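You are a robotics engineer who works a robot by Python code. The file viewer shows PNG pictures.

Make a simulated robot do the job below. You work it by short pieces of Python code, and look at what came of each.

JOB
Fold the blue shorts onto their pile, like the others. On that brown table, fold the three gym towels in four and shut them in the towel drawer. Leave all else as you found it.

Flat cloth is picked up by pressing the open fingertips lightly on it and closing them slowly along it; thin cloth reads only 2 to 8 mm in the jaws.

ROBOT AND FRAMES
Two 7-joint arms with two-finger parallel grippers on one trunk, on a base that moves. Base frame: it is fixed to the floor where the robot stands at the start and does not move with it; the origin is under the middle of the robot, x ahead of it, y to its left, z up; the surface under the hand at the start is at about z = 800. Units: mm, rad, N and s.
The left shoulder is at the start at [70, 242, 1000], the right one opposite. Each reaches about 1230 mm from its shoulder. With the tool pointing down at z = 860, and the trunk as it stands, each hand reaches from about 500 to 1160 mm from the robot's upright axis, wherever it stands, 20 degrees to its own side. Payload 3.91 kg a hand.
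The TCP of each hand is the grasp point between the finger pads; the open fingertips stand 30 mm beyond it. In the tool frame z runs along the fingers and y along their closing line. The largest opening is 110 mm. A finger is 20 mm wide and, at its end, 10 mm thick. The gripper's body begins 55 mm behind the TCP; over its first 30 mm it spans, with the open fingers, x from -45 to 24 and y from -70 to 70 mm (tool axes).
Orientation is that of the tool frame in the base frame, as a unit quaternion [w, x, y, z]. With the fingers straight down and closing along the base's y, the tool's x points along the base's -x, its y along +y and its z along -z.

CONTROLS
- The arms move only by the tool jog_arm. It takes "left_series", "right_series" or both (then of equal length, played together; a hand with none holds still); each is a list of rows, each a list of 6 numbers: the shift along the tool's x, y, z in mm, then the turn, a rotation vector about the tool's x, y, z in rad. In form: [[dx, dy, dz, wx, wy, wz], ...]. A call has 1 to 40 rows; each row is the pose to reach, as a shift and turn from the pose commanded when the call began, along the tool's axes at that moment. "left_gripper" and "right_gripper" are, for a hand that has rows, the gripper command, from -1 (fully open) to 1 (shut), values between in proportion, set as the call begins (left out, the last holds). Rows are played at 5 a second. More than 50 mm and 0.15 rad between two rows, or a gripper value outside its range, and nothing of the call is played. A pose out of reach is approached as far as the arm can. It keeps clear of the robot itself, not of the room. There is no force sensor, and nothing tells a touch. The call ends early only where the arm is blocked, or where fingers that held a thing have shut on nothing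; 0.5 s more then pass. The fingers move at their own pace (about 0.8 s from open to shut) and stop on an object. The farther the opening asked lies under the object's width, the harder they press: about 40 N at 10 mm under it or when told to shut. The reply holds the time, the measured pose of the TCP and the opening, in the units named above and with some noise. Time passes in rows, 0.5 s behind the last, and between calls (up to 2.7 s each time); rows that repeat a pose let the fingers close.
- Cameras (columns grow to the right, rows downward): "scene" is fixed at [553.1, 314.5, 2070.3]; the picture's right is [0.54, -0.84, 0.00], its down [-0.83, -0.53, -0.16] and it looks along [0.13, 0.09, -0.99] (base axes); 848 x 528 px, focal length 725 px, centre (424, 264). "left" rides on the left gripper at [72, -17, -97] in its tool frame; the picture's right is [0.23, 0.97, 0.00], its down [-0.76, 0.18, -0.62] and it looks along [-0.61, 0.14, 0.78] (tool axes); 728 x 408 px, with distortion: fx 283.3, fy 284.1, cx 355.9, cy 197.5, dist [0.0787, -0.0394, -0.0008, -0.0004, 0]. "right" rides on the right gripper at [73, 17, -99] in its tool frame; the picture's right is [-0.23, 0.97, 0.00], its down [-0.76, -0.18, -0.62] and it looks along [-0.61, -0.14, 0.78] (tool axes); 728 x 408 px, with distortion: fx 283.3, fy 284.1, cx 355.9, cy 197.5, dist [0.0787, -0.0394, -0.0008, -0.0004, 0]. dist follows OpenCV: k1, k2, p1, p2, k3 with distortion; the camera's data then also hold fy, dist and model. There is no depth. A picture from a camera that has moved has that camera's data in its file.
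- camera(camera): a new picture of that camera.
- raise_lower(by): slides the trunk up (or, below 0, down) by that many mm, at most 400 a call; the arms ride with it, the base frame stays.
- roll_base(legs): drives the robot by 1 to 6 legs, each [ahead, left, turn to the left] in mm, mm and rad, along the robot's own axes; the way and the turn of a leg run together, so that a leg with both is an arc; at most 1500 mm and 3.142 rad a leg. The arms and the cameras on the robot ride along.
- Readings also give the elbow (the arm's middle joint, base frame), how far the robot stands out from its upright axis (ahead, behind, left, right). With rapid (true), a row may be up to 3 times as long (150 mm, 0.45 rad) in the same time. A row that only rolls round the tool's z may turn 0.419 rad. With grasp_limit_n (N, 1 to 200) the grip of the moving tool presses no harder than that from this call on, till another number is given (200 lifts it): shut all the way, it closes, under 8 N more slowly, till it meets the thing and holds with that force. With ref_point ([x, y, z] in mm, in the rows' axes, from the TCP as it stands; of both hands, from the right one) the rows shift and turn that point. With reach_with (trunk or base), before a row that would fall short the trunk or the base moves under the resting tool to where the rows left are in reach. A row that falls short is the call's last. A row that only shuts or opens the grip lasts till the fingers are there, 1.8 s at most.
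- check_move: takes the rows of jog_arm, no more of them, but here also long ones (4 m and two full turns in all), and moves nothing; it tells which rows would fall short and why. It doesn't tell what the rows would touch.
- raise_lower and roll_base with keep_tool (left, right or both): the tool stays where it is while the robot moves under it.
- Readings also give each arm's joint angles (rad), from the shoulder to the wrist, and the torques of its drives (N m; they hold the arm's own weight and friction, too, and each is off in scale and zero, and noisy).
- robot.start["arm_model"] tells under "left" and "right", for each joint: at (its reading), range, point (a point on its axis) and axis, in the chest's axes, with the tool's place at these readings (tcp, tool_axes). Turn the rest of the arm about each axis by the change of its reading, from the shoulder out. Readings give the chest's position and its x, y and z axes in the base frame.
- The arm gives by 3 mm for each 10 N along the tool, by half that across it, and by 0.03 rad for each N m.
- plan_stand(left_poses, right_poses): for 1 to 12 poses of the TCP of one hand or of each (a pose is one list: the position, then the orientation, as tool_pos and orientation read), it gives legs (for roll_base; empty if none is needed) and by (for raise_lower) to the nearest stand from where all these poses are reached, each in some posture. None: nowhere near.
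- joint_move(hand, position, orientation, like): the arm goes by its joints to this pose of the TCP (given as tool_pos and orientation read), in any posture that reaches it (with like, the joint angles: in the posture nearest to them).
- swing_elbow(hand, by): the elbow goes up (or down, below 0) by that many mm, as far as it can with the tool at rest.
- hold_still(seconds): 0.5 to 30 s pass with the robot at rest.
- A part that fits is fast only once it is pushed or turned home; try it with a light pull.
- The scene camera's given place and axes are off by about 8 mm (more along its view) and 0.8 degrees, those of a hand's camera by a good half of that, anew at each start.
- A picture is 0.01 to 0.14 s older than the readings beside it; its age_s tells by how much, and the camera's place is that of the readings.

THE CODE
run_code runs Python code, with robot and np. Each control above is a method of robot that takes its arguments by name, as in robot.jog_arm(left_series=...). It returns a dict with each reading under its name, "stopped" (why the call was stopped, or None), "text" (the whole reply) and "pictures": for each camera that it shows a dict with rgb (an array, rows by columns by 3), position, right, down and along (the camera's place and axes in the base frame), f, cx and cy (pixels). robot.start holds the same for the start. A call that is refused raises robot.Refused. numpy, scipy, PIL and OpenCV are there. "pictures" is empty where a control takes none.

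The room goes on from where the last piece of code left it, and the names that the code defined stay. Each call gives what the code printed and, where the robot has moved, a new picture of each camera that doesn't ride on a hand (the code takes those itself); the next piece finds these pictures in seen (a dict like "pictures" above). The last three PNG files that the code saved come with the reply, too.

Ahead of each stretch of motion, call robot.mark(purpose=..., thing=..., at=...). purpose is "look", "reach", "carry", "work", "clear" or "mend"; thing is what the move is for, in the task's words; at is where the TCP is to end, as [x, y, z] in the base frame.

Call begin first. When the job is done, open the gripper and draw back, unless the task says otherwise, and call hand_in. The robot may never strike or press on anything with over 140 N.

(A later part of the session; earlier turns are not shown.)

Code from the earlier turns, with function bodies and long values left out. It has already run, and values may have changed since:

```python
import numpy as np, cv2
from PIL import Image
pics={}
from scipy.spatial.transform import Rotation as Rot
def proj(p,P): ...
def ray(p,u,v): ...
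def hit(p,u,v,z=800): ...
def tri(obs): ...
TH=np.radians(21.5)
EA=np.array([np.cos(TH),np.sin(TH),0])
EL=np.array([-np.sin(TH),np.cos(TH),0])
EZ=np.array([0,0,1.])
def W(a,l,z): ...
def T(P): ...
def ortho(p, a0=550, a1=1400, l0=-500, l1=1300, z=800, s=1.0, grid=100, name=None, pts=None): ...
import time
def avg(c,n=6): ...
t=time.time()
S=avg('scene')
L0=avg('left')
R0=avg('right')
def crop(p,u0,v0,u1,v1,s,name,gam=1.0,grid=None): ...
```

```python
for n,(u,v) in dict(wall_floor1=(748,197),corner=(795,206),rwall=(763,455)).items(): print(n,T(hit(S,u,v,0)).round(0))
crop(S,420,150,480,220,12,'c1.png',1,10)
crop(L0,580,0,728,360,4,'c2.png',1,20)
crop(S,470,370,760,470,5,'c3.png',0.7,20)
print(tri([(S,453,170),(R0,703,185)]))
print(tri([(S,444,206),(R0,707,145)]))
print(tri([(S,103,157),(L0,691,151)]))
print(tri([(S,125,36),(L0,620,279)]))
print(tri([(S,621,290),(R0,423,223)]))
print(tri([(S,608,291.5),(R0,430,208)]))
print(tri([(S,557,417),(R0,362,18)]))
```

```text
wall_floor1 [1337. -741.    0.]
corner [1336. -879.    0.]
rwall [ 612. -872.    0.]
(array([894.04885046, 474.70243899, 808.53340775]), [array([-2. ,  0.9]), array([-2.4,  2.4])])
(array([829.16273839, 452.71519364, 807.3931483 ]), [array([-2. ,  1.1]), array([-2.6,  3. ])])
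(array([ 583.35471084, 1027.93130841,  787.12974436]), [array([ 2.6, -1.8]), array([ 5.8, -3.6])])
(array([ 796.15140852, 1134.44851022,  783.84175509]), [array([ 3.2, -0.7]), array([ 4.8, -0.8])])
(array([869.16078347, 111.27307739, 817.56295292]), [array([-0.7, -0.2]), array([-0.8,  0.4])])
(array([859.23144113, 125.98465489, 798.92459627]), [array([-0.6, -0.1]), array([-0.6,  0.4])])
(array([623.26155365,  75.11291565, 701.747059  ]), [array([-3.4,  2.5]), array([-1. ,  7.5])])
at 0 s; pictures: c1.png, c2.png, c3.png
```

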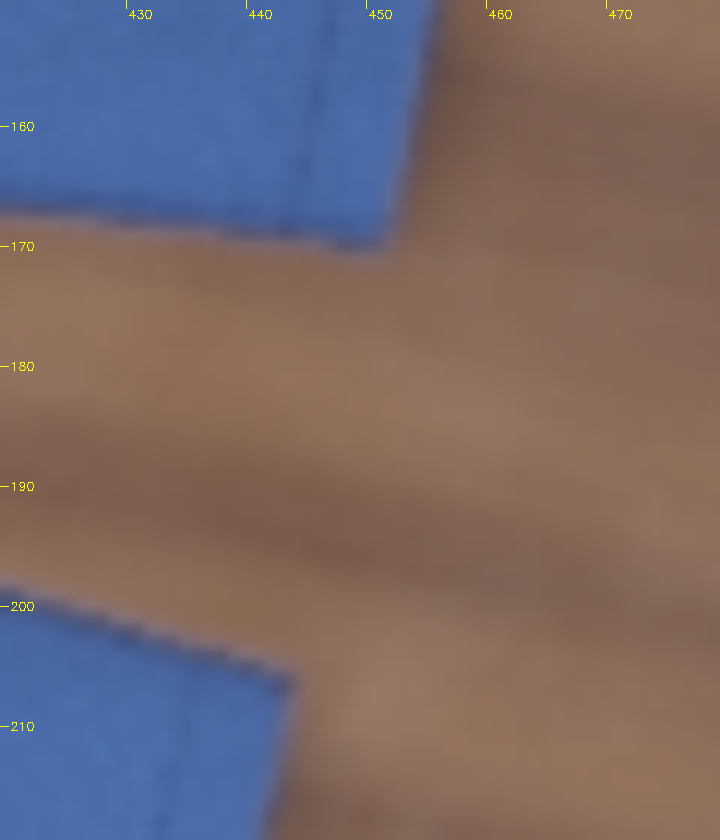

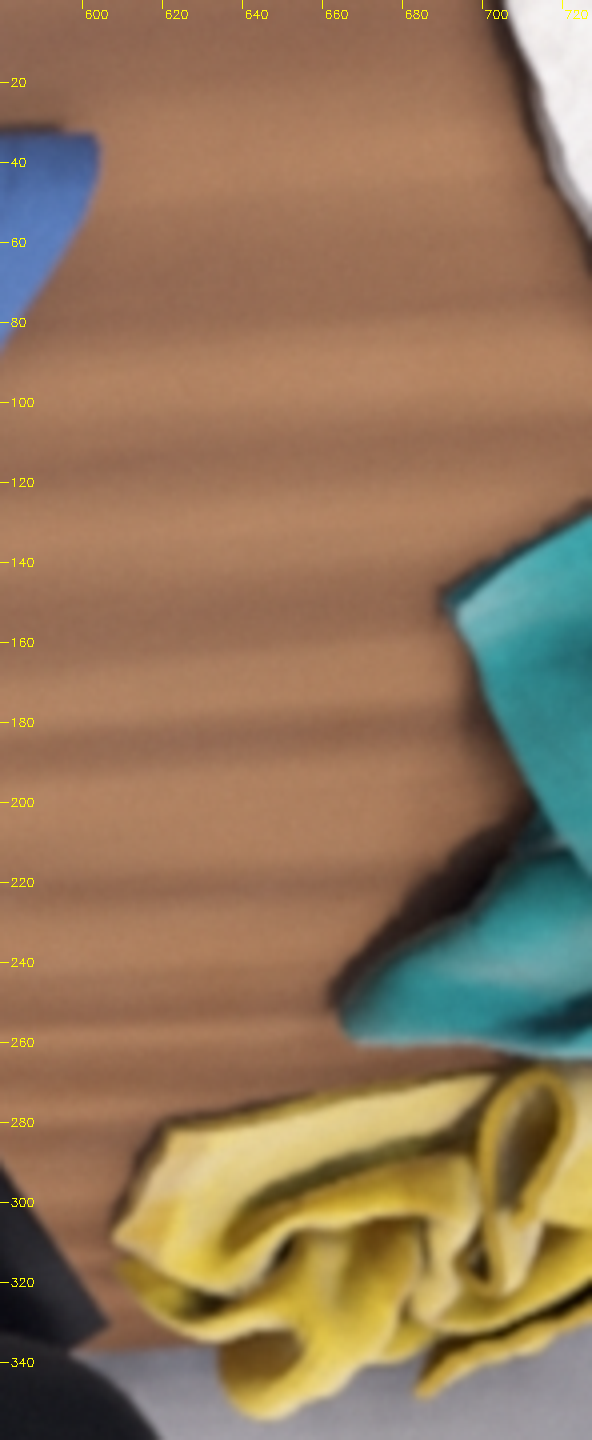

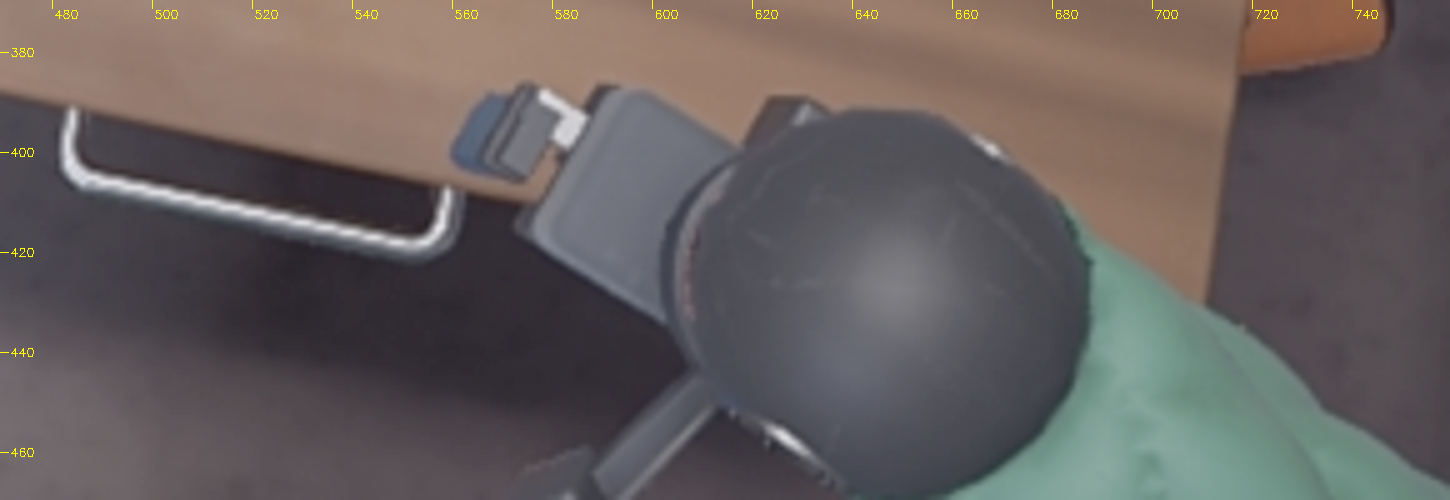

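```python
from scipy.optimize import least_squares
from scipy.spatial.transform import Slerp
AM=robot.start['arm_model']
def fk(h,q):
    m=AM[h]; R=np.eye(3); t=np.zeros(3); pts=[]
    for i in range(7):
        ax=np.array(m['axis'][i]); ax=ax/np.linalg.norm(ax); p=np.array(m['point'][i])
        pts.append(R@p+t)
        Ri=Rot.from_rotvec(ax*(q[i]-m['at'][i])).as_matrix()
        t=R@(p-Ri@p)+t; R=R@Ri
    return R@np.array(m['tcp'])+t, R@np.array(m['tool_axes']).T, np.array(pts)
def chest(stand):
    a,l,hd,z=stand  # table coords, heading rel. table, chest z
    Rc=Rot.from_euler('z',TH+hd).as_matrix(); return W(a,l,z)+Rc@[8,2,0],Rc
def ik(h,P,R,stand,q0=None):
    c,Rc=chest(stand); Pl=Rc.T@(P-c); Rl=Rc.T@R
    m=AM[h]; lo=np.array(m['range'])[:,0]+0.03; hi=np.array(m['range'])[:,1]-0.03
    q0=np.array(m['at']) if q0 is None else q0
    def f(q):
        p,Rr,_=fk(h,q); return np.r_[(p-Pl),300*Rot.from_matrix(Rr@Rl.T).as_rotvec(),1.0*(q-q0)]
    s=least_squares(f,np.clip(q0,lo+1e-3,hi-1e-3),bounds=(lo,hi))
    return s.x,np.linalg.norm(s.fun[:6])
RT=Rot.from_euler('z',TH).as_matrix()
def ori(yaw=0,tilt=0,tdir=0):
    """fingers down; yaw (deg, table frame; 0: closing along l, camera toward robot). tilt (deg): fingers point toward direction tdir (deg, 0=+a, 90=+l)"""
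    R0_=np.diag([-1.,1,-1]); R=Rot.from_euler('z',yaw,degrees=True).as_matrix()@R0_
    d=np.radians(tdir); ax=np.array([np.sin(d),-np.cos(d),0])
    return RT@Rot.from_rotvec(ax*np.radians(tilt)).as_matrix()@R
def tip(a,l,z,R): return W(a,l,z)-30*R[:,2]   # TCP for a fingertip place
print(RT.T@ori(0,30,0)[:,2],RT.T@ori(0,30,90)[:,2])
for h in ['left','right']:
    m=AM[h]; p=np.array(m['point']); print(h,np.linalg.norm(p[3]-p[1]),np.linalg.norm(p[5]-p[3]),np.linalg.norm(np.array(m['tcp'])-p[5]))
def testpath(h,stand,poses,q0=None):
    out=[];q=q0
    for (a,l,z,y,t,d) in poses:
        R=ori(y,t,d); q,e=ik(h,tip(a,l,z,R),R,stand,q); out.append(round(e,0))
    return out,q.round(2)
for stand in [(150,330,0,1000),(200,330,0,1000),(250,330,0,1000),(200,450,0,1000),(250,450,0,1050),(200,250,0,1000)]:
  for yw in (90,-90):
    print(stand,yw,testpath('right',stand,[(680,135,800,yw,0,0),(560,135,960,yw,20,0),(828,135,1100,yw,0,0),(1130,135,815,yw,30,180)]),
      testpath('left',stand,[(810,570,800,yw,0,0),(680,570,890,yw,20,0),(828,570,980,yw,0,0),(1010,570,815,yw,30,180)]))
```

```text
[ 5.00000000e-01  7.64370693e-18 -8.66025404e-01] [ 4.08786527e-17  5.00000000e-01 -8.66025404e-01]
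left 542.016872431108 500.5563804408051 189.92569599714517
right 542.0726335095694 500.56896627737524 190.0257877236666
(150, 330, 0, 1000) 90 ([np.float64(0.0), np.float64(78.0), np.float64(0.0), np.float64(0.0)], array([ 1.66,  0.2 , -1.92,  0.55,  2.07, -1.98, -1.22])) ([np.float64(0.0), np.float64(10.0), np.float64(0.0), np.float64(0.0)], array([ 1.81,  0.53, -2.03,  1.2 ,  2.19, -1.78,  2.16]))
(150, 330, 0, 1000) -90 ([np.float64(0.0), np.float64(78.0), np.float64(0.0), np.float64(0.0)], array([ 1.69,  0.19, -2.06,  0.55,  2.19, -1.94,  1.9 ])) ([np.float64(0.0), np.float64(10.0), np.float64(0.0), np.float64(0.0)], array([ 1.76,  0.54, -1.94,  1.2 ,  2.13, -1.82, -0.96]))
(200, 330, 0, 1000) 90 ([np.float64(0.0), np.float64(114.0), np.float64(0.0), np.float64(0.0)], array([ 1.68,  0.36, -1.84,  0.89,  2.06, -1.92, -1.04])) ([np.float64(0.0), np.float64(51.0), np.float64(0.0), np.float64(0.0)], array([ 1.84,  0.61, -2.02,  1.38,  2.19, -1.74,  2.25]))
(200, 330, 0, 1000) -90 ([np.float64(0.0), np.float64(114.0), np.float64(0.0), np.float64(0.0)], array([ 1.77,  0.32, -2.09,  0.89,  2.25, -1.84,  2.05])) ([np.float64(0.0), np.float64(51.0), np.float64(0.0), np.float64(0.0)], array([ 1.81,  0.62, -1.98,  1.38,  2.16, -1.76, -0.88]))
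(250, 330, 0, 1000) 90 ([np.float64(38.0), np.float64(148.0), np.float64(0.0), np.float64(0.0)], array([ 1.74,  0.46, -1.91,  1.12,  2.13, -1.84, -0.94])) ([np.float64(0.0), np.float64(92.0), np.float64(0.0), np.float64(0.0)], array([ 1.88,  0.67, -2.05,  1.54,  2.2 , -1.69,  2.31]))
(250, 330, 0, 1000) -90 ([np.float64(38.0), np.float64(148.0), np.float64(0.0), np.float64(0.0)], array([ 1.84,  0.41, -2.13,  1.12,  2.29, -1.75,  2.14])) ([np.float64(0.0), np.float64(92.0), np.float64(0.0), np.float64(0.0)], array([ 1.87,  0.68, -2.03,  1.54,  2.18, -1.71, -0.82]))
(200, 450, 0, 1000) 90 ([np.float64(0.0), np.float64(110.0), np.float64(0.0), np.float64(0.0)], array([ 1.68,  0.48, -1.84,  0.88,  1.99, -1.96, -1.17])) ([np.float64(0.0), np.float64(41.0), np.float64(0.0), np.float64(0.0)], array([ 2.02,  0.33, -2.37,  1.35,  2.53, -1.53,  2.18]))
(200, 450, 0, 1000) -90 ([np.float64(0.0), np.float64(110.0), np.float64(0.0), np.float64(0.0)], array([ 1.68,  0.48, -1.85,  0.88,  1.99, -1.96,  1.98])) ([np.float64(0.0), np.float64(34.0), np.float64(0.0), np.float64(0.0)], array([ 1.77,  0.48, -1.9 ,  1.35,  2.19, -1.74, -0.75]))
(250, 450, 0, 1050) 90 ([np.float64(34.0), np.float64(167.0), np.float64(0.0), np.float64(0.0)], array([ 1.66,  0.59, -1.86,  1.11,  2.  , -1.86, -1.06])) ([np.float64(0.0), np.float64(87.0), np.float64(0.0), np.float64(0.0)], array([ 2.03,  0.35, -2.42,  1.51,  2.52, -1.4 ,  2.22]))
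(250, 450, 0, 1050) -90 ([np.float64(34.0), np.float64(168.0), np.float64(0.0), np.float64(0.0)], array([ 1.66,  0.59, -1.86,  1.11,  2.  , -1.86,  2.08])) ([np.float64(0.0), np.float64(81.0), np.float64(0.0), np.float64(0.0)], array([ 1.74,  0.53, -1.93,  1.51,  2.16, -1.64, -0.69]))
(200, 250, 0, 1000) 90 ([np.float64(0.0), np.float64(92.0), np.float64(0.0), np.float64(0.0)], array([ 1.66,  0.26, -1.81,  0.85,  2.07, -1.92, -0.97])) ([np.float64(0.0), np.float64(44.0), np.float64(0.0), np.float64(0.0)], array([ 1.85,  0.69, -2.04,  1.37,  2.14, -1.78,  2.15]))
(200, 250, 0, 1000) -90 ([np.float64(1.0), np.float64(92.0), np.float64(0.0), np.float64(0.0)], array([ 1.84,  0.17, -2.31,  0.85,  2.49, -1.76,  2.03])) ([np.float64(0.0), np.float64(44.0), np.float64(0.0), np.float64(0.0)], array([ 1.83,  0.7 , -2.01,  1.37,  2.12, -1.79, -0.98]))
at 0 s; pictures: none, as the robot has not moved
```

```python
def q2R(q): return Rot.from_quat([q[1],q[2],q[3],q[0]]).as_matrix()
def R2q(R): x,y,z,w=Rot.from_matrix(R).as_quat(); return [w,x,y,z]
LAST={'r':robot.start}
CMD={}
def meas(h,r=None):
    r=r or LAST['r']; return np.array(r[h+'_tool_pos'],float),q2R(r[h+'_orientation'])
def sync(hs=('left','right'),n=4):
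    rs=[robot.check_move(left_series=[[0]*6]) for i in range(0)]
    rs=[robot.camera(camera='left') for i in range(n)]
    rs=[r for r in rs if 'left_tool_pos' in r] or [LAST['r']]
    for h in hs:
        CMD[h]=(np.mean([meas(h,r)[0] for r in rs],0),Rot.from_matrix([meas(h,r)[1] for r in rs]).mean().as_matrix())
def rep(r=None):
    r=r or LAST['r']
    s=f"t={r['clock']} stopped={r['stopped']}"
    for h in ['left','right']:
        P,R=meas(h,r); s+=f"\n {h}: tip {T(P+30*R[:,2]).round(1)} open {r[h+'_opening']} q {np.round(r[h+'_joint angles'],2)} elb {T(r[h+'_elbow']).round(0)}"
        if h in CMD: s+=f" err {T(P-CMD[h][0]).round(1)}"
    x,y,hd=r['robot x, y, heading']; s+=f"\n base {T([x,y,0])[:2].round(0)} hd {np.degrees(hd-TH):.1f} chestz {r['chest position'][2]}"
    print(s)
def leg_to(a,l,hd):
    x,y,h0=LAST['r']['robot x, y, heading']; d=W(a,l,0)[:2]-[x,y]; th=TH+np.radians(hd)-h0
    c,s=np.cos(h0+th/2),np.sin(h0+th/2); v=np.array([c*d[0]+s*d[1],-s*d[0]+c*d[1]])/np.sinc(th/2/np.pi)
    return [float(v[0]),float(v[1]),float(th)]
print(robot.camera(camera='left').keys())
for st in [(120,330,0,1000),(150,330,0,1000)]:
    print(st,testpath('right',st,[(680,135,800,90,0,0),(600,135,930,90,0,0),(828,135,1100,90,0,0),(1130,135,815,90,30,180)]))
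print(leg_to(140,330,0))
robot.mark(purpose='reach',thing='blue shorts',at=W(810,570,900).tolist())
LAST['r']=r=robot.roll_base(legs=[leg_to(140,330,0)],keep_tool='both')
print(r['text']); rep()
```

```text
dict_keys(['stopped', 'text', 'taken', 'pictures'])
(120, 330, 0, 1000) ([np.float64(0.0), np.float64(0.0), np.float64(0.0), np.float64(9.0)], array([ 1.66,  0.02, -2.54,  0.24,  2.59, -1.98, -1.44]))
(150, 330, 0, 1000) ([np.float64(0.0), np.float64(0.0), np.float64(0.0), np.float64(0.0)], array([ 1.66,  0.2 , -1.92,  0.55,  2.07, -1.98, -1.22]))
[77.50109944471198, 350.0169540407387, 0.3742457891787809]
clock: 7.9
left_tool_pos: [586.9, 658.2, 968.3]
left_orientation: [-0.002, -0.001, 1.0, 0.0]
left_opening: 110.0
left_joint angles: [2.255, 0.581, -2.056, 2.018, 2.059, -1.288, 0.85]
left_joint torques: [53.79, -2.79, 16.36, -8.28, 0.24, -0.39, -0.06]
left_elbow: [234.0, 1000.0, 1284.0]
right_tool_pos: [637.7, 67.8, 1021.1]
right_orientation: [-0.002, -0.003, 1.0, 0.0]
right_opening: 110.0
right_joint angles: [1.878, 1.564, -1.381, 2.239, 1.892, -1.951, 1.11]
right_joint torques: [18.36, -12.22, 14.75, -1.48, 0.26, 0.16, -0.53]
right_elbow: [397.0, -329.0, 1019.0]
trunk travel left (down, up): [-446.0, 494.0]
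robot x, y, heading: [9.6, 359.5, 0.379]
stands out: [710.0, 270.0, 600.0, 870.0]
chest position: [16.6, 359.6, 999.9]
chest axes: [[0.9295, 0.3687, -0.0067], [-0.3687, 0.9296, 0.0031], [0.0074, -0.0004, 1.0]]
t=7.9 stopped=None
 left: tip [787.2 397.3 938.3] open 110.0 q [ 2.26  0.58 -2.06  2.02  2.06 -1.29  0.85] elb [ 584.  845. 1284.]
 right: tip [ 618.1 -170.6  991.1] open 110.0 q [ 1.88  1.56 -1.38  2.24  1.89 -1.95  1.11] elb [ 249. -452. 1019.]
 base [141. 331.] hd 0.2 chestz 999.9
at 8 s; pictures: scene
```

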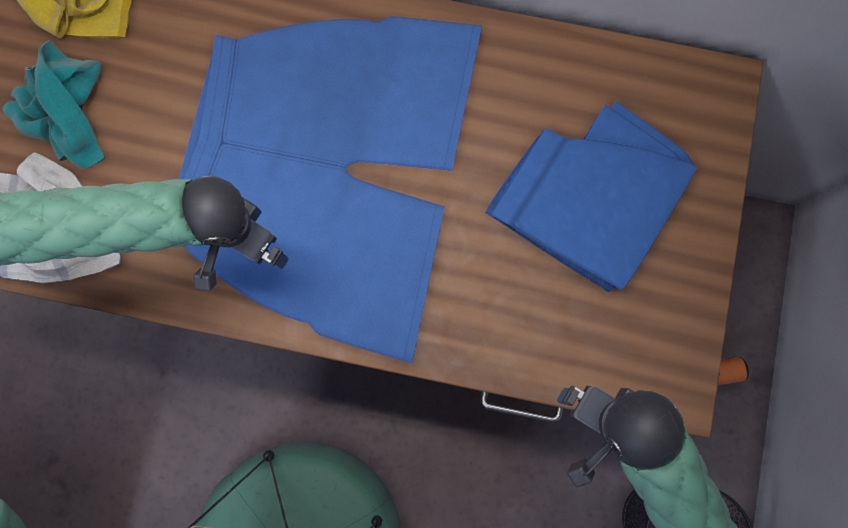

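```python
from scipy.interpolate import PchipInterpolator, CubicSpline
def sync(hs=('left','right')):
    for h in hs: CMD[h]=meas(h)
sync()
def G(op): return float(np.clip(1-2*op/110.,-1,1))
def ctip(h):
    P,R=CMD[h]; return T(P+30*R[:,2])
def plan(wl=None,wr=None,step=42,rstep=0.13,ease=True,nmin=1,lin=False):
    """w: lists of (a,l,z,R) fingertip waypoints, same count for both hands; R None keeps the last"""
    ws={h:w for h,w in (('left',wl),('right',wr)) if w}
    n=len(next(iter(ws.values()))); Ps={};Rs={}
    for h,w in ws.items():
        assert len(w)==n
        P=[ctip(h)];R=[CMD[h][1]]
        for x in w:
            P.append(np.array(x[:3],float)); R.append(x[3] if len(x)>3 and x[3] is not None else R[-1])
        Ps[h]=np.array(P);Rs[h]=Rot.from_matrix(np.array(R))
    seg=np.max([np.maximum(np.linalg.norm(np.diff(Ps[h],axis=0),axis=1)/step,(Rs[h][1:]*Rs[h][:-1].inv()).magnitude()/rstep) for h in ws],0)+1e-3
    tt=np.r_[0,np.cumsum(seg)]; u=np.linspace(0,tt[-1],600)
    def ev(h,u):
        P=np.stack([np.interp(u,tt,Ps[h][:,i]) for i in range(3)],1) if lin else PchipInterpolator(tt,Ps[h])(u)
        R=Slerp(tt,Rs[h])(np.clip(u,0,tt[-1])); Rm=R.as_matrix()
        return P[:,0:1]*EA+P[:,1:2]*EL+P[:,2:3]*EZ-30*Rm[:,:,2],R
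    d=[]
    for h in ws:
        P,R=ev(h,u); d.append(np.maximum(np.linalg.norm(np.diff(P,axis=0),axis=1)/step,(R[1:]*R[:-1].inv()).magnitude()/rstep))
    s=np.r_[0,np.cumsum(np.max(d,0)+1e-9)]
    if ease and s[-1]>2.5:
        N=int(np.ceil(s[-1]+1)); w=np.ones(N); w[0]=w[-1]=0.5
    else:
        N=int(np.ceil(s[-1]-1e-3)); w=np.ones(max(N,1))
    if len(w)<nmin: w=np.ones(nmin)
    k=np.cumsum(w)/w.sum()*s[-1]; uu=np.interp(k,s,u); uu[-1]=tt[-1]
    return {h:list(zip(ev(h,uu)[0],ev(h,uu)[1].as_matrix())) for h in ws}
def rows(h,poses):
    P0,R0_=CMD[h]
    return [[float(x) for x in np.r_[R0_.T@(P-P0),Rot.from_matrix(R0_.T@R).as_rotvec()]] for P,R in poses]
def chk(pl):
    r=robot.check_move(**{h+'_series':rows(h,p[:40]) for h,p in pl.items()}); print(r['text']); return r
def play(pl,gl=None,gr=None,quiet=False,**kw):
    N=len(next(iter(pl.values())))
    for i in range(0,N,40):
        a={h+'_series':rows(h,p[i:i+40]) for h,p in pl.items()}
        if gl is not None: a['left_gripper']=G(gl)
        if gr is not None: a['right_gripper']=G(gr)
        LAST['r']=r=robot.jog_arm(**a,**kw)
        for h,p in pl.items(): CMD[h]=p[i:i+40][-1]
        if r['stopped']:
            print('STOPPED',r['text']); rep(); sync(pl.keys()); return r
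    if not quiet: rep()
    return r
def go(wl=None,wr=None,gl=None,gr=None,step=42,rstep=0.13,ease=True,nmin=1,lin=False,**kw):
    return play(plan(wl,wr,step,rstep,ease,nmin,lin),gl,gr,**kw)
def mark(p,thing,a,l,z): robot.mark(purpose=p,thing=thing,at=[float(x) for x in W(a,l,z+30)])
pl=plan([(806,570,880,ori(-90))],[(682,138,880,ori(90))])
print(len(pl['left'])); chk(pl)
```

```text
16
every row is in reach
at 8 s; pictures: scene
```

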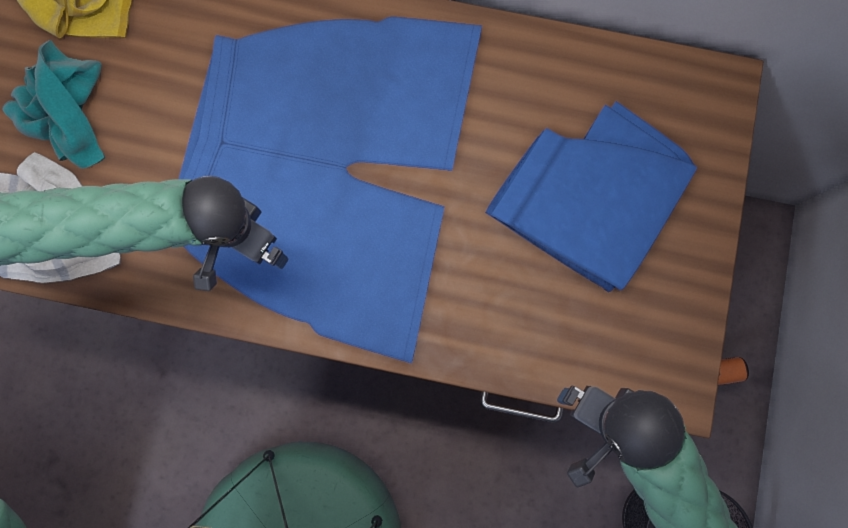

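```python
mark('reach','blue shorts',806,570,880)
play(pl,gl=48,gr=48)
L1=avg('left',3); R1=avg('right',3)
def big(p,name,s=2,gam=1.0): crop(p,0,0,p['rgb'].shape[1],p['rgb'].shape[0],s,name,gam,50)
big(L1,'c1.png'); big(R1,'c2.png')
```

```text
t=12.3 stopped=None
 left: tip [805.2 571.5 880.8] open 48.1 q [ 2.13  0.92 -2.04  2.07  1.86 -1.4  -0.52] elb [ 518.  983. 1175.] err [-0.8  1.6  0.8]
 right: tip [681.4 139.  881.7] open 47.6 q [ 1.69  0.98 -1.45  2.34  1.76 -1.68 -0.19] elb [ 540. -340. 1043.] err [-0.6  1.1  1.7]
 base [141. 331.] hd 0.2 chestz 999.4
at 12 s; pictures: scene, c1.png, c2.png
```

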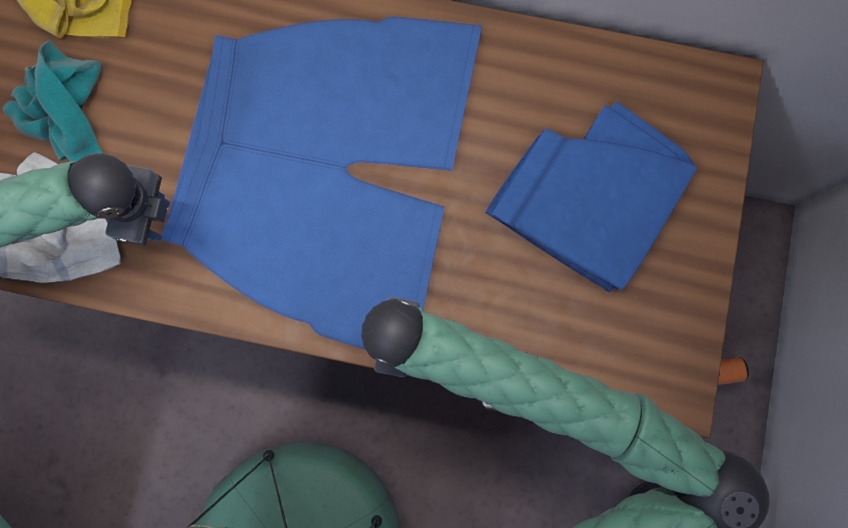

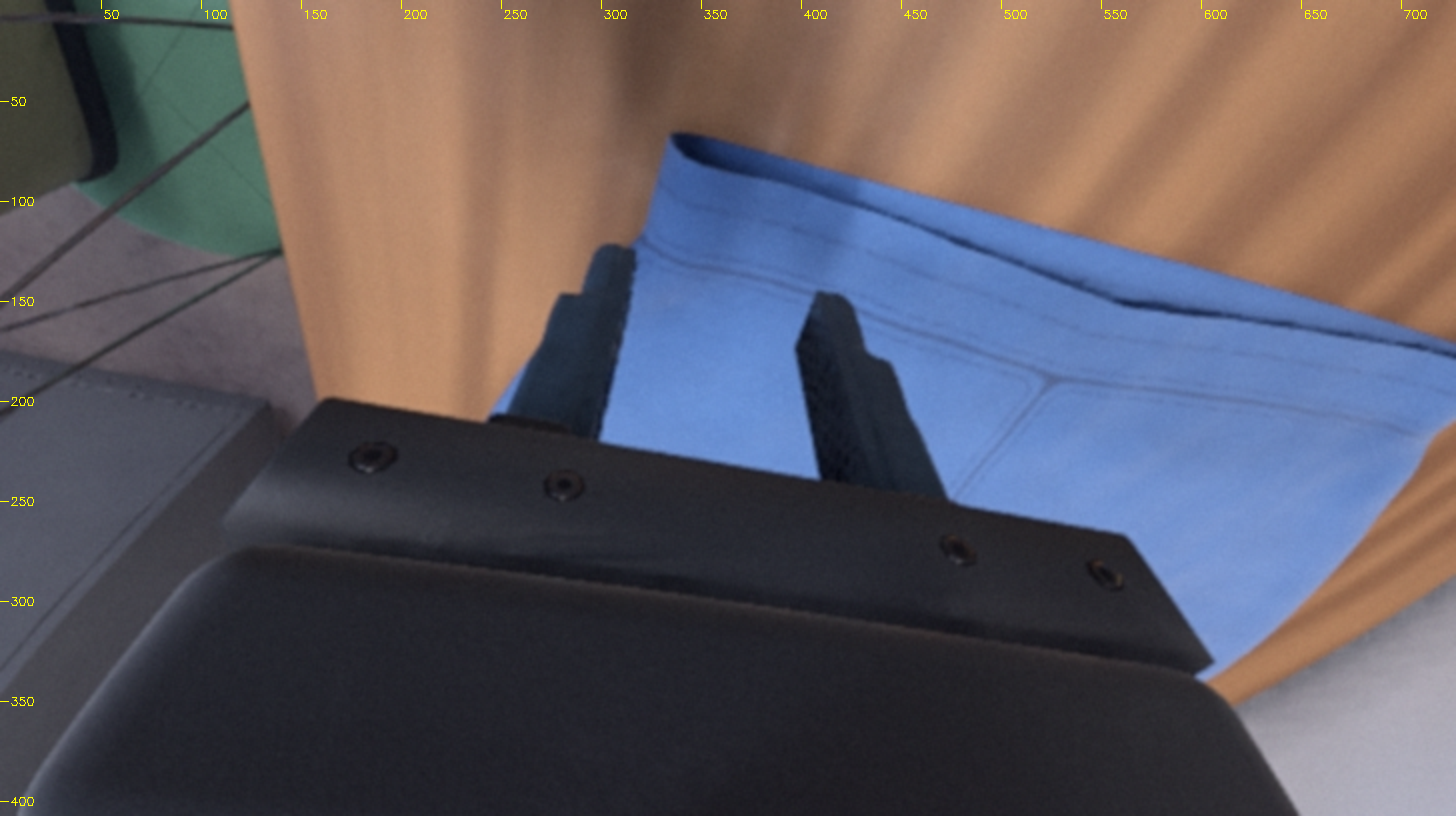

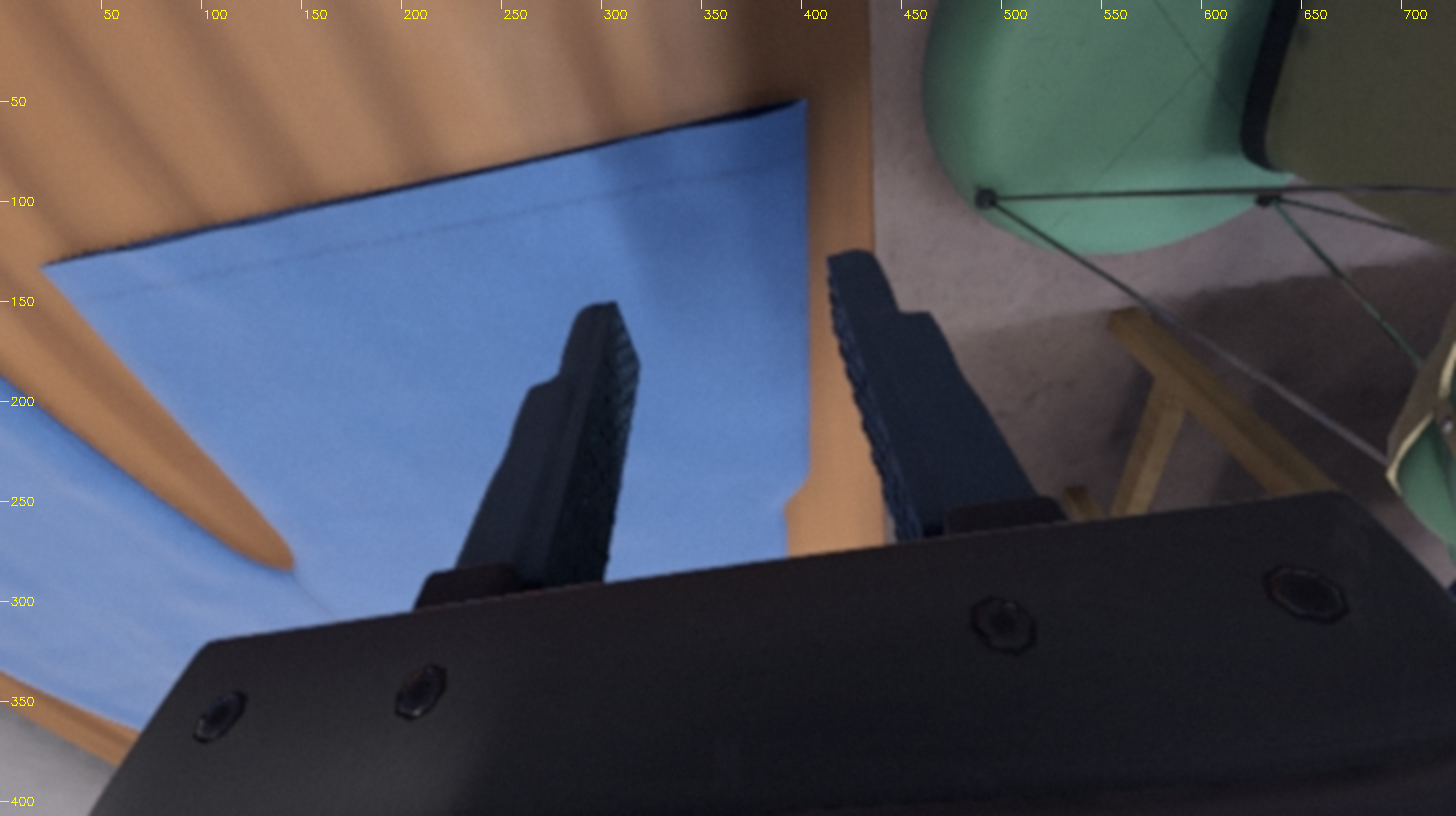

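```python
S1=avg('scene',4)
def patches(items,name,r=14,s=10,cols=6):
    ims=[]
    for lab,p,u,v in items:
        M=np.array([[1/s,0,u-r],[0,1/s,v-r]],float)
        im=cv2.warpAffine(np.ascontiguousarray(p['rgb']),M,(2*r*s,2*r*s),flags=cv2.INTER_CUBIC|cv2.WARP_INVERSE_MAP)
        im=(255*(im/255.)**0.75).astype(np.uint8)
        cv2.drawMarker(im,(r*s,r*s),(255,0,0),cv2.MARKER_CROSS,14,1); cv2.putText(im,f'{lab} {u},{v}',(3,14),0,0.5,(255,255,0),1); ims.append(im)
    while len(ims)%cols: ims.append(np.zeros_like(ims[0]))
    Image.fromarray(np.vstack([np.hstack(ims[i:i+cols]) for i in range(0,len(ims),cols)])).save(name)
OBS={'P1':[('L',L0,603,34),('L',L1,334,66),('S',S1,162,240)],
'P2':[('R',R1,402.5,49.5),('S',S,412.5,361.5)],
'P3':[('R',R1,21,132.5),('R',R0,707,145),('S',S,444,206)],
'P4':[('R',R1,146,284),('S',S,346.5,168.5)],
'P5':[('L',L1,525,189),('S',S,222,143)],
'P6':[('R',R0,703,185),('S',S,452,170)],
'P7':[('L',L0,549,36),('L',L1,318,121),('S',S1,184,246)],
'P8':[('L',L1,713,216),('S',S,236,39)],
'P9':[('L',L0,691,150),('S',S,103,157)],
'P10':[('L',L0,620,279),('S',S,125,36)],
'P11':[('R',R0,212,167),('S',S1,709,436)],
'P12':[('R',R1,403,240),('S',S,319,333)],
'P13':[('R',R0,422,223),('S',S,621,290)]}
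patches([(k+c,p,u,v) for k,o in OBS.items() for c,p,u,v in o],'c1.png')
patches([('L0',L0,256,111),('L0',L0,461,157),('L0',L0,447,183),('L1',L1,316,124),('L1',L1,407,146),('L1',L1,397,173),('R0',R0,246,164),('R0',R0,262,193),('R0',R0,488,113),('R1',R1,308,151),('R1',R1,319,181),('R1',R1,413,129)],'c2.png')
for h,p,op in (('left',L1,48.1),('right',R1,47.6)):
    P,R=meas(h); print([proj(p,P+R@[x,y*op/2,30]).round(1) for x in (10,-10) for y in (-1,1)])
for u,v in ((555,158),(535,245),(660,245),(565,258)): print(T(hit(R1,u,v,0)).round(0))
```

```text
[array([311.9, 126.6]), array([407.5, 147.3]), array([306.8, 161.9]), array([394.9, 179.4])]
[array([306.2, 145.8]), array([400. , 125.6]), array([318.5, 177.8]), array([405. , 160.8])]
[ 31. 835.   0.]
[  35. 1357.    0.]
[-564. 1495.    0.]
[-128. 1497.    0.]
at 12 s; pictures: c1.png, c2.png
```

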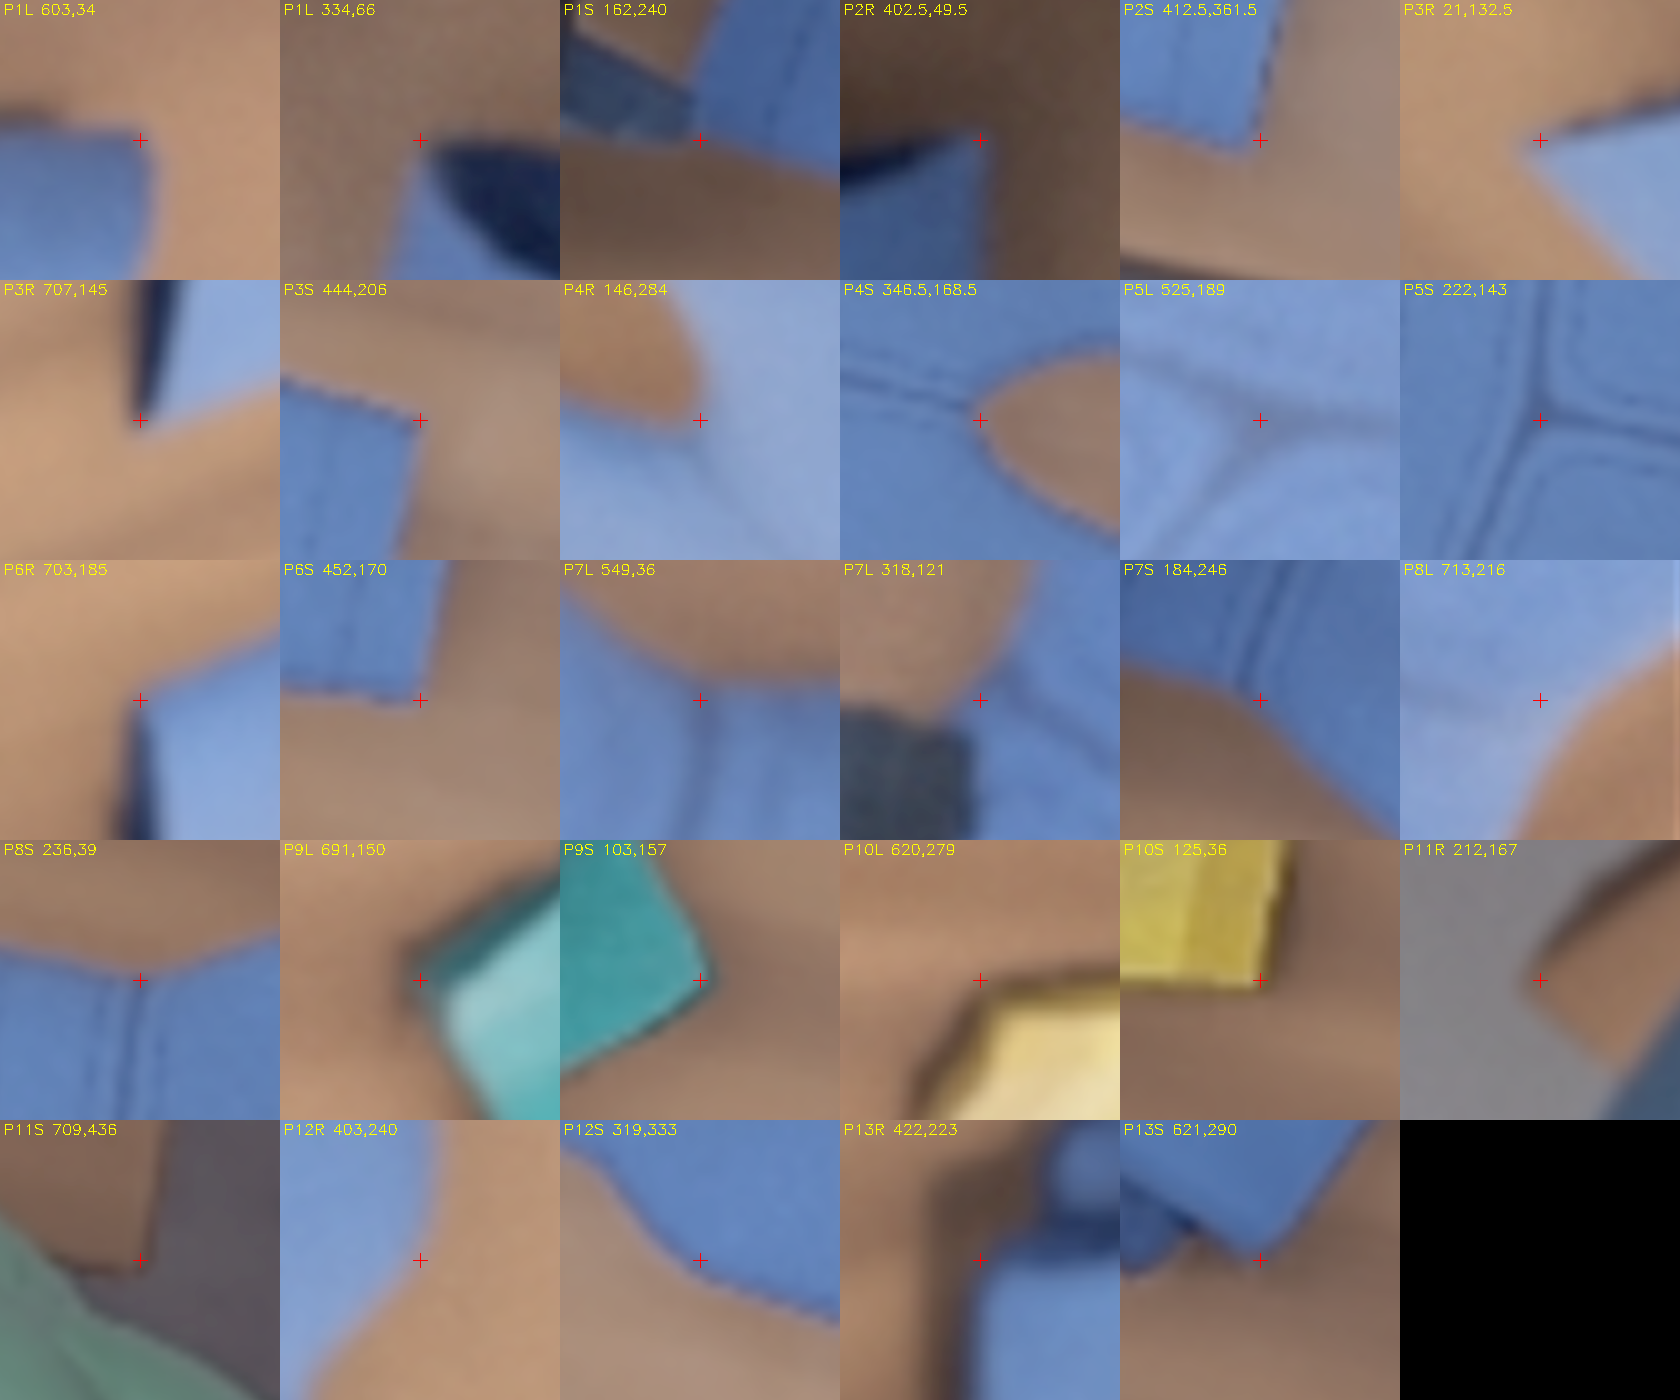

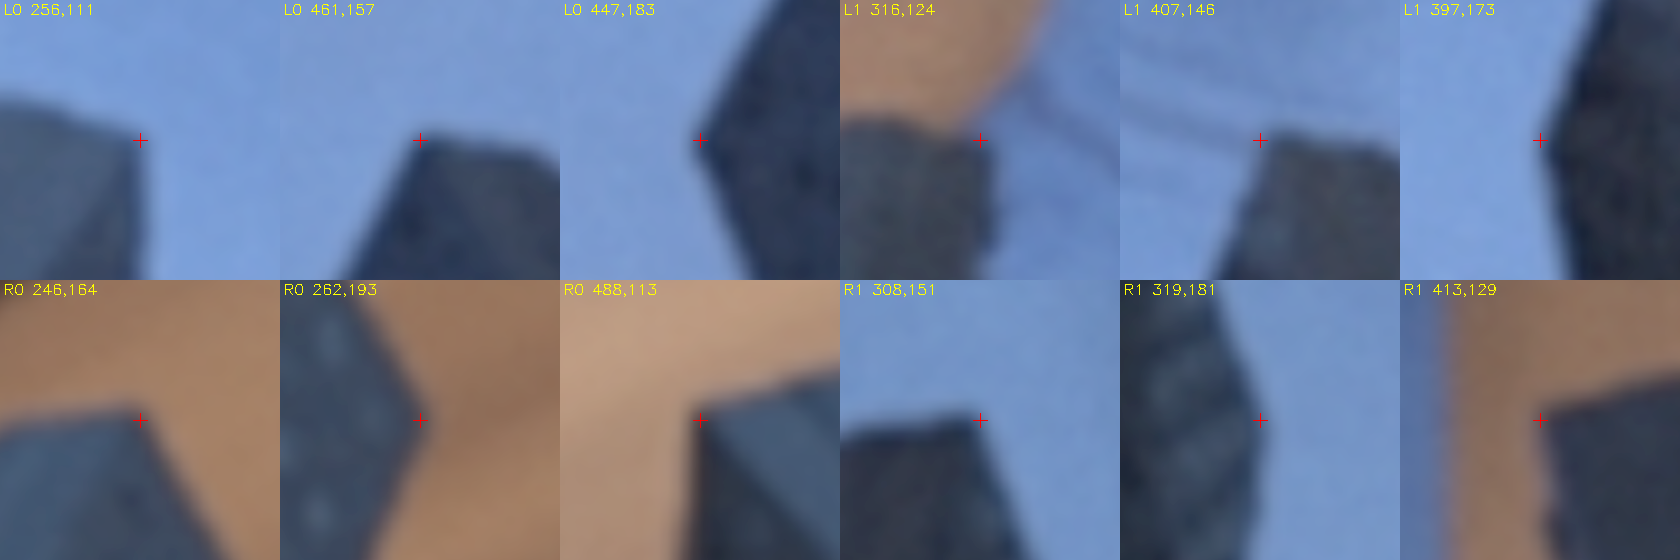

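```python
OBS={'P1':[('L',L0,604,33),('L',L1,334,66.3),('S',S1,161,240)],
'P2':[('R',R1,403,48.7),('S',S,411.5,362.5)],
'P3':[('R',R1,19.5,133),('R',R0,706.5,146),('S',S,444.3,206.3)],
'P4':[('R',R1,145.5,284.3),('S',S,346.8,168.3)],
'P5':[('L',L1,524.5,189.3),('S',S,221.7,143)],
'P6':[('R',R0,702.5,184.5),('S',S,451.8,170.5)],
'P7':[('L',L0,549,34),('L',L1,319.7,116.5),('S',S1,182.3,245.7)],
'P8':[('L',L1,715.5,218),('S',S,235.7,38.7)],
'P9':[('L',L0,691.5,151),('S',S,104,157)],
'P10':[('L',L0,620.5,280.5),('S',S,125.3,36.8)],
'P11':[('R',R0,210.5,167.5),('S',S1,709.7,437.3)],
'P12':[('R',R1,403.5,239),('S',S,317.5,333)],
'P13':[('R',R0,421.5,222.5),('S',S,620.7,290)]}
ZPRI={'P1':(4,3),'P2':(3,2),'P3':(3,2),'P4':(3,2),'P5':(5,2),'P6':(3,2),'P7':(4,3),'P8':(4,3),'P9':(4,4),'P10':(2,3),'P11':(0,1),'P12':(3,2)}
st=robot.start
FT=[]
for c,p,r_,h,op,lst in (('L',L0,st,'left',110,[(10,-1,256.5,111),(10,1,460.7,156.3),(-10,1,446.5,183)]),('L',L1,LAST['r'],'left',48.1,[(10,-1,317.3,124.3),(10,1,407.7,145),(-10,1,397.3,173)]),
   ('R',R0,st,'right',110,[(10,-1,246,162.8),(-10,-1,263,192.7),(10,1,487.5,112)]),('R',R1,LAST['r'],'right',47.6,[(10,-1,307.7,150),(-10,-1,319.7,181),(10,1,413.3,128.5)])):
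    P,R=meas(h,r_)
    for x,y,u,v in lst: FT.append((c,p,P,R,x,y,op,u,v))
def corr(p,d):
    B=np.stack([p['right'],p['down'],p['along']],1); q=dict(p)
    q['position']=p['position']+B@d[:3]; B2=B@Rot.from_rotvec(d[3:]).as_matrix()
    q['right'],q['down'],q['along']=B2.T; return q
def bundle(OBS,ZPRI,zt0=800,zs=20):
    keys=list(OBS); X0=np.array([tri([(p,u,v) for c,p,u,v in OBS[k]])[0] for k in keys])
    def f(x):
        D={'S':x[0:6],'L':x[6:12],'R':x[12:18]}; zt=x[18]; X=x[19:].reshape(-1,3); o=[]
        o+=list(D['S']/[5,5,8,.009,.009,.009])+list(D['L']/[3,3,4,.005,.005,.005])+list(D['R']/[3,3,4,.005,.005,.005])+[(zt-zt0)/zs]
        for k,P in zip(keys,X):
            for c,p,u,v in OBS[k]: o+=list((proj(corr(p,D[c]),P)-[u,v])/(0.7 if c=='S' else 1.3))
            if k in ZPRI: o.append((P[2]-zt-ZPRI[k][0])/ZPRI[k][1])
        for c,p,P,R,x_,y,op,u,v in FT: o+=list((proj(corr(p,D[c]),P+R@[x_*0.93,y*(op/2-0.5),30])-[u,v])/1.5)
        return np.array(o)
    s=least_squares(f,np.r_[np.zeros(18),zt0,X0.ravel()],x_scale='jac',loss='soft_l1')
    cov=np.linalg.inv(s.jac.T@s.jac)
    print('rms',np.sqrt(np.mean(s.fun**2)).round(2),'table z',s.x[18].round(1),'+-',np.sqrt(cov[18,18]).round(1))
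    for k,P in zip(keys,s.x[19:].reshape(-1,3)): print(k,T(P).round(1))
    return {'S':s.x[0:6],'L':s.x[6:12],'R':s.x[12:18]}
DC=bundle(OBS,ZPRI); print({k:v.round(4) for k,v in DC.items()})
def cam(c,n=3): return corr(avg(c,n),DC[c[0].upper()]) | {'raw':None}
```

```text
rms 0.82 table z 798.9 +- 1.5
P1 [782.8 589.8 807.7]
P2 [650.6 116.9 801.8]
P3 [931.5 109.3 802.1]
P4 [969.  293.7 800.5]
P5 [974.5 524.4 802.7]
P6 [998.6 107.4 801.5]
P7 [778.9 550.6 803.4]
P8 [1172.9  540.2  805. ]
P9 [911.8 726.1 803.7]
P10 [1142.3  745.7  800.8]
P11 [ 617.2 -403.1  798.8]
P12 [671.5 286.2 802.2]
P13 [ 835.8 -215.6  820.8]
{'S': array([ 6.54200e-01, -5.00600e-01,  1.04571e+01, -7.00000e-03,
        6.00000e-04,  1.43000e-02]), 'L': array([-1.6611e+00,  3.5702e+00, -8.0458e+00, -1.0000e-04,  1.0000e-04,
       -6.6000e-03]), 'R': array([-4.07050e+00, -2.92010e+00,  1.23505e+01, -1.00000e-03,
        1.30000e-03, -4.00000e-04])}
at 12 s; pictures: none, as the robot has not moved
```

```python
def cam(c,n=3):
    p=avg(c,n); q=corr(p,DC[c[0].upper()]); q['raw']=p; return q
Sc=corr(S1,DC['S']); Lc=corr(L1,DC['L']); Rc=corr(R1,DC['R'])
ortho(corr(S,DC['S']),name='c3.png',l1=1100,z=801)
ortho(Lc,730,900,480,660,z=803,s=4,grid=20,name='c1.png')
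ortho(Rc,600,770,60,240,z=802,s=4,grid=20,name='c2.png')
```

```text
at 12 s; pictures: c3.png, c1.png, c2.png
```

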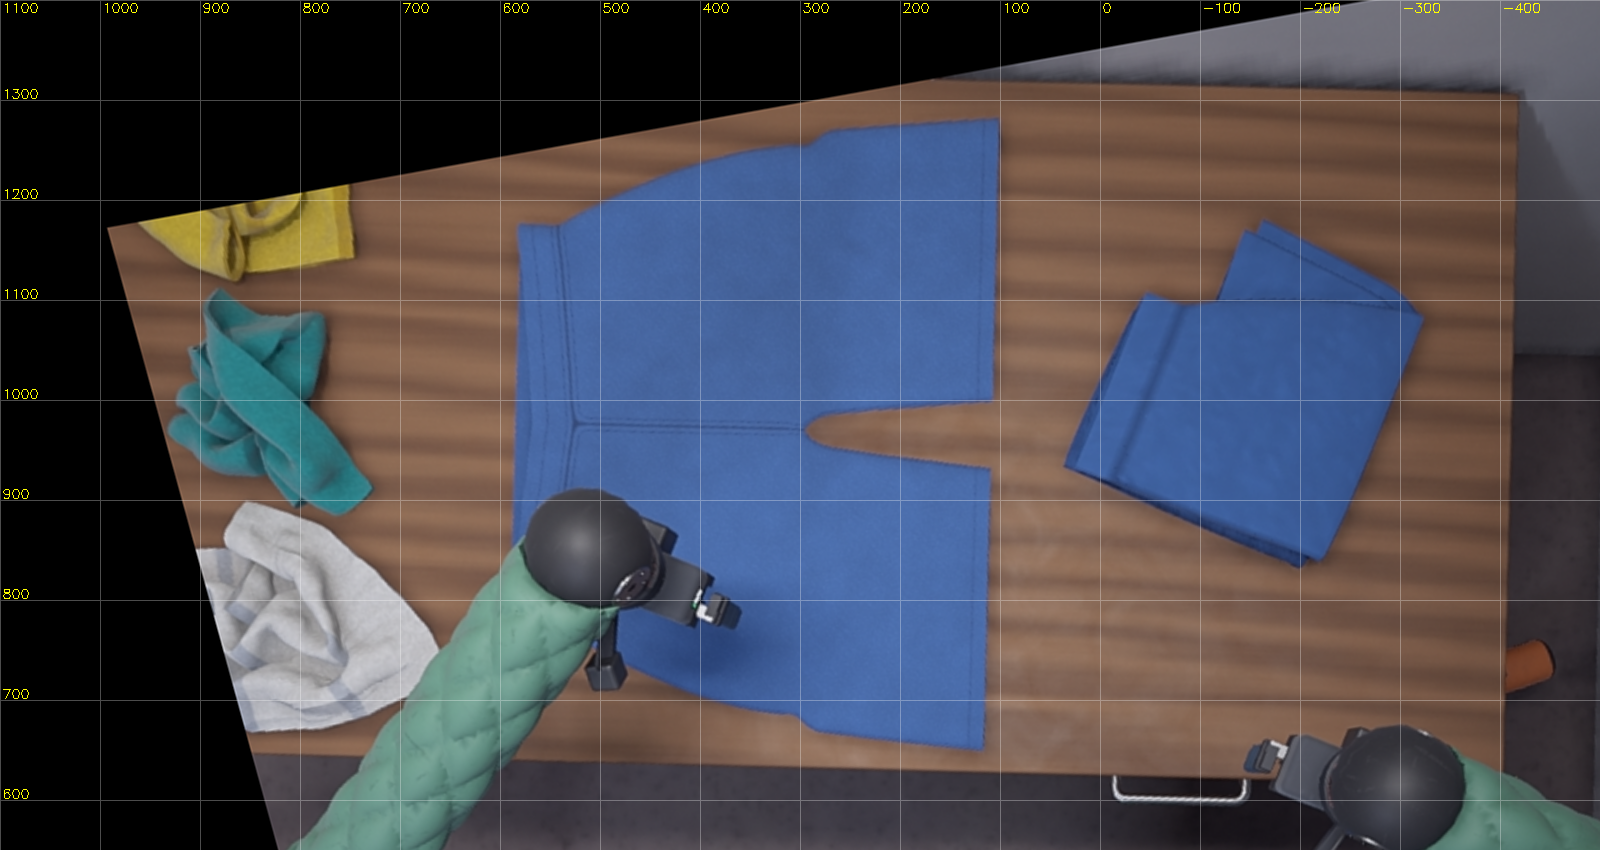

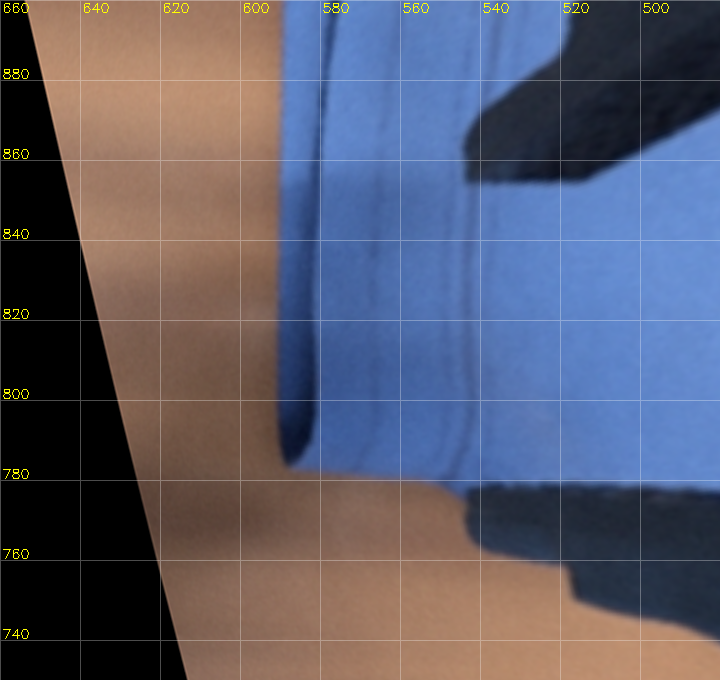

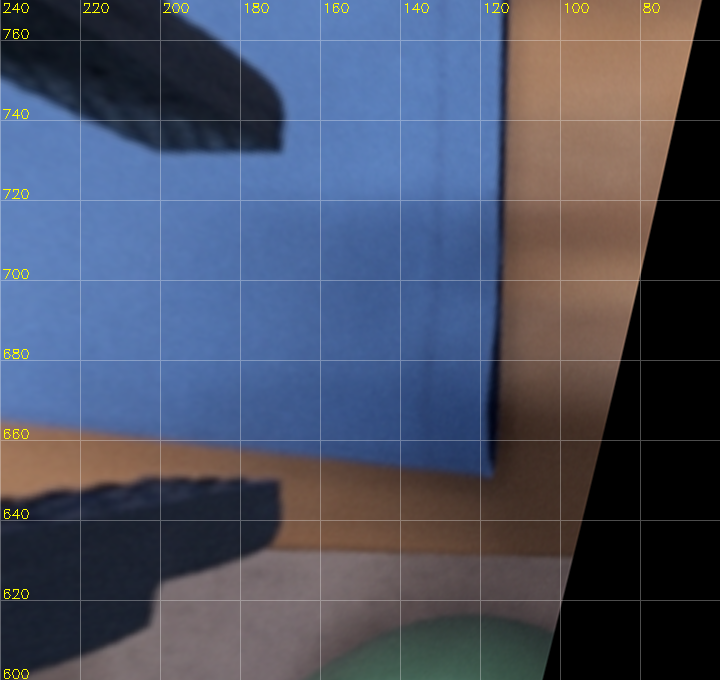

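```python
TH=np.radians(20.1)
EA=np.array([np.cos(TH),np.sin(TH),0]); EL=np.array([-np.sin(TH),np.cos(TH),0]); RT=Rot.from_euler('z',TH).as_matrix()
mark('reach','blue shorts',796,588,799)
pl=plan([(796,588,830,ori(-90)),(796,588,808)],[(678,151,830,ori(90)),(678,151,808)],step=28,ease=False)
pl['left'].append((tip(796,588,798,ori(-90)),ori(-90))); pl['right'].append((tip(678,151,797.5,ori(90)),ori(90)))
t0=LAST['r']
r=play(pl)
for h in ('left','right'): print(t0[h+'_joint torques'],r[h+'_joint torques'])
big(cam('left',2),'c1.png'); big(cam('right',2),'c2.png')
```

```text
t=13.6 stopped=None
 left: tip [795.4 588.9 802.1] open 48.1 q [ 2.04  0.9  -2.09  2.08  1.75 -1.3  -0.52] elb [ 514.  993. 1147.] err [-0.7  1.2  4.1]
 right: tip [678.1 151.8 802.1] open 47.6 q [ 1.57  1.   -1.51  2.36  1.6  -1.61 -0.18] elb [ 544. -332. 1004.] err [-0.1  0.9  4.6]
 base [133. 334.] hd 1.6 chestz 1000.4
[49.77, -11.1, 19.26, -5.73, 0.34, -0.39, -0.24] [42.86, -8.2, 12.09, -3.45, 0.38, -0.59, -0.08]
[37.97, -2.73, 14.98, -1.07, 0.12, 0.26, -0.55] [32.95, 0.53, 10.99, 2.18, 0.21, 0.04, -0.49]
at 14 s; pictures: scene, c1.png, c2.png
```

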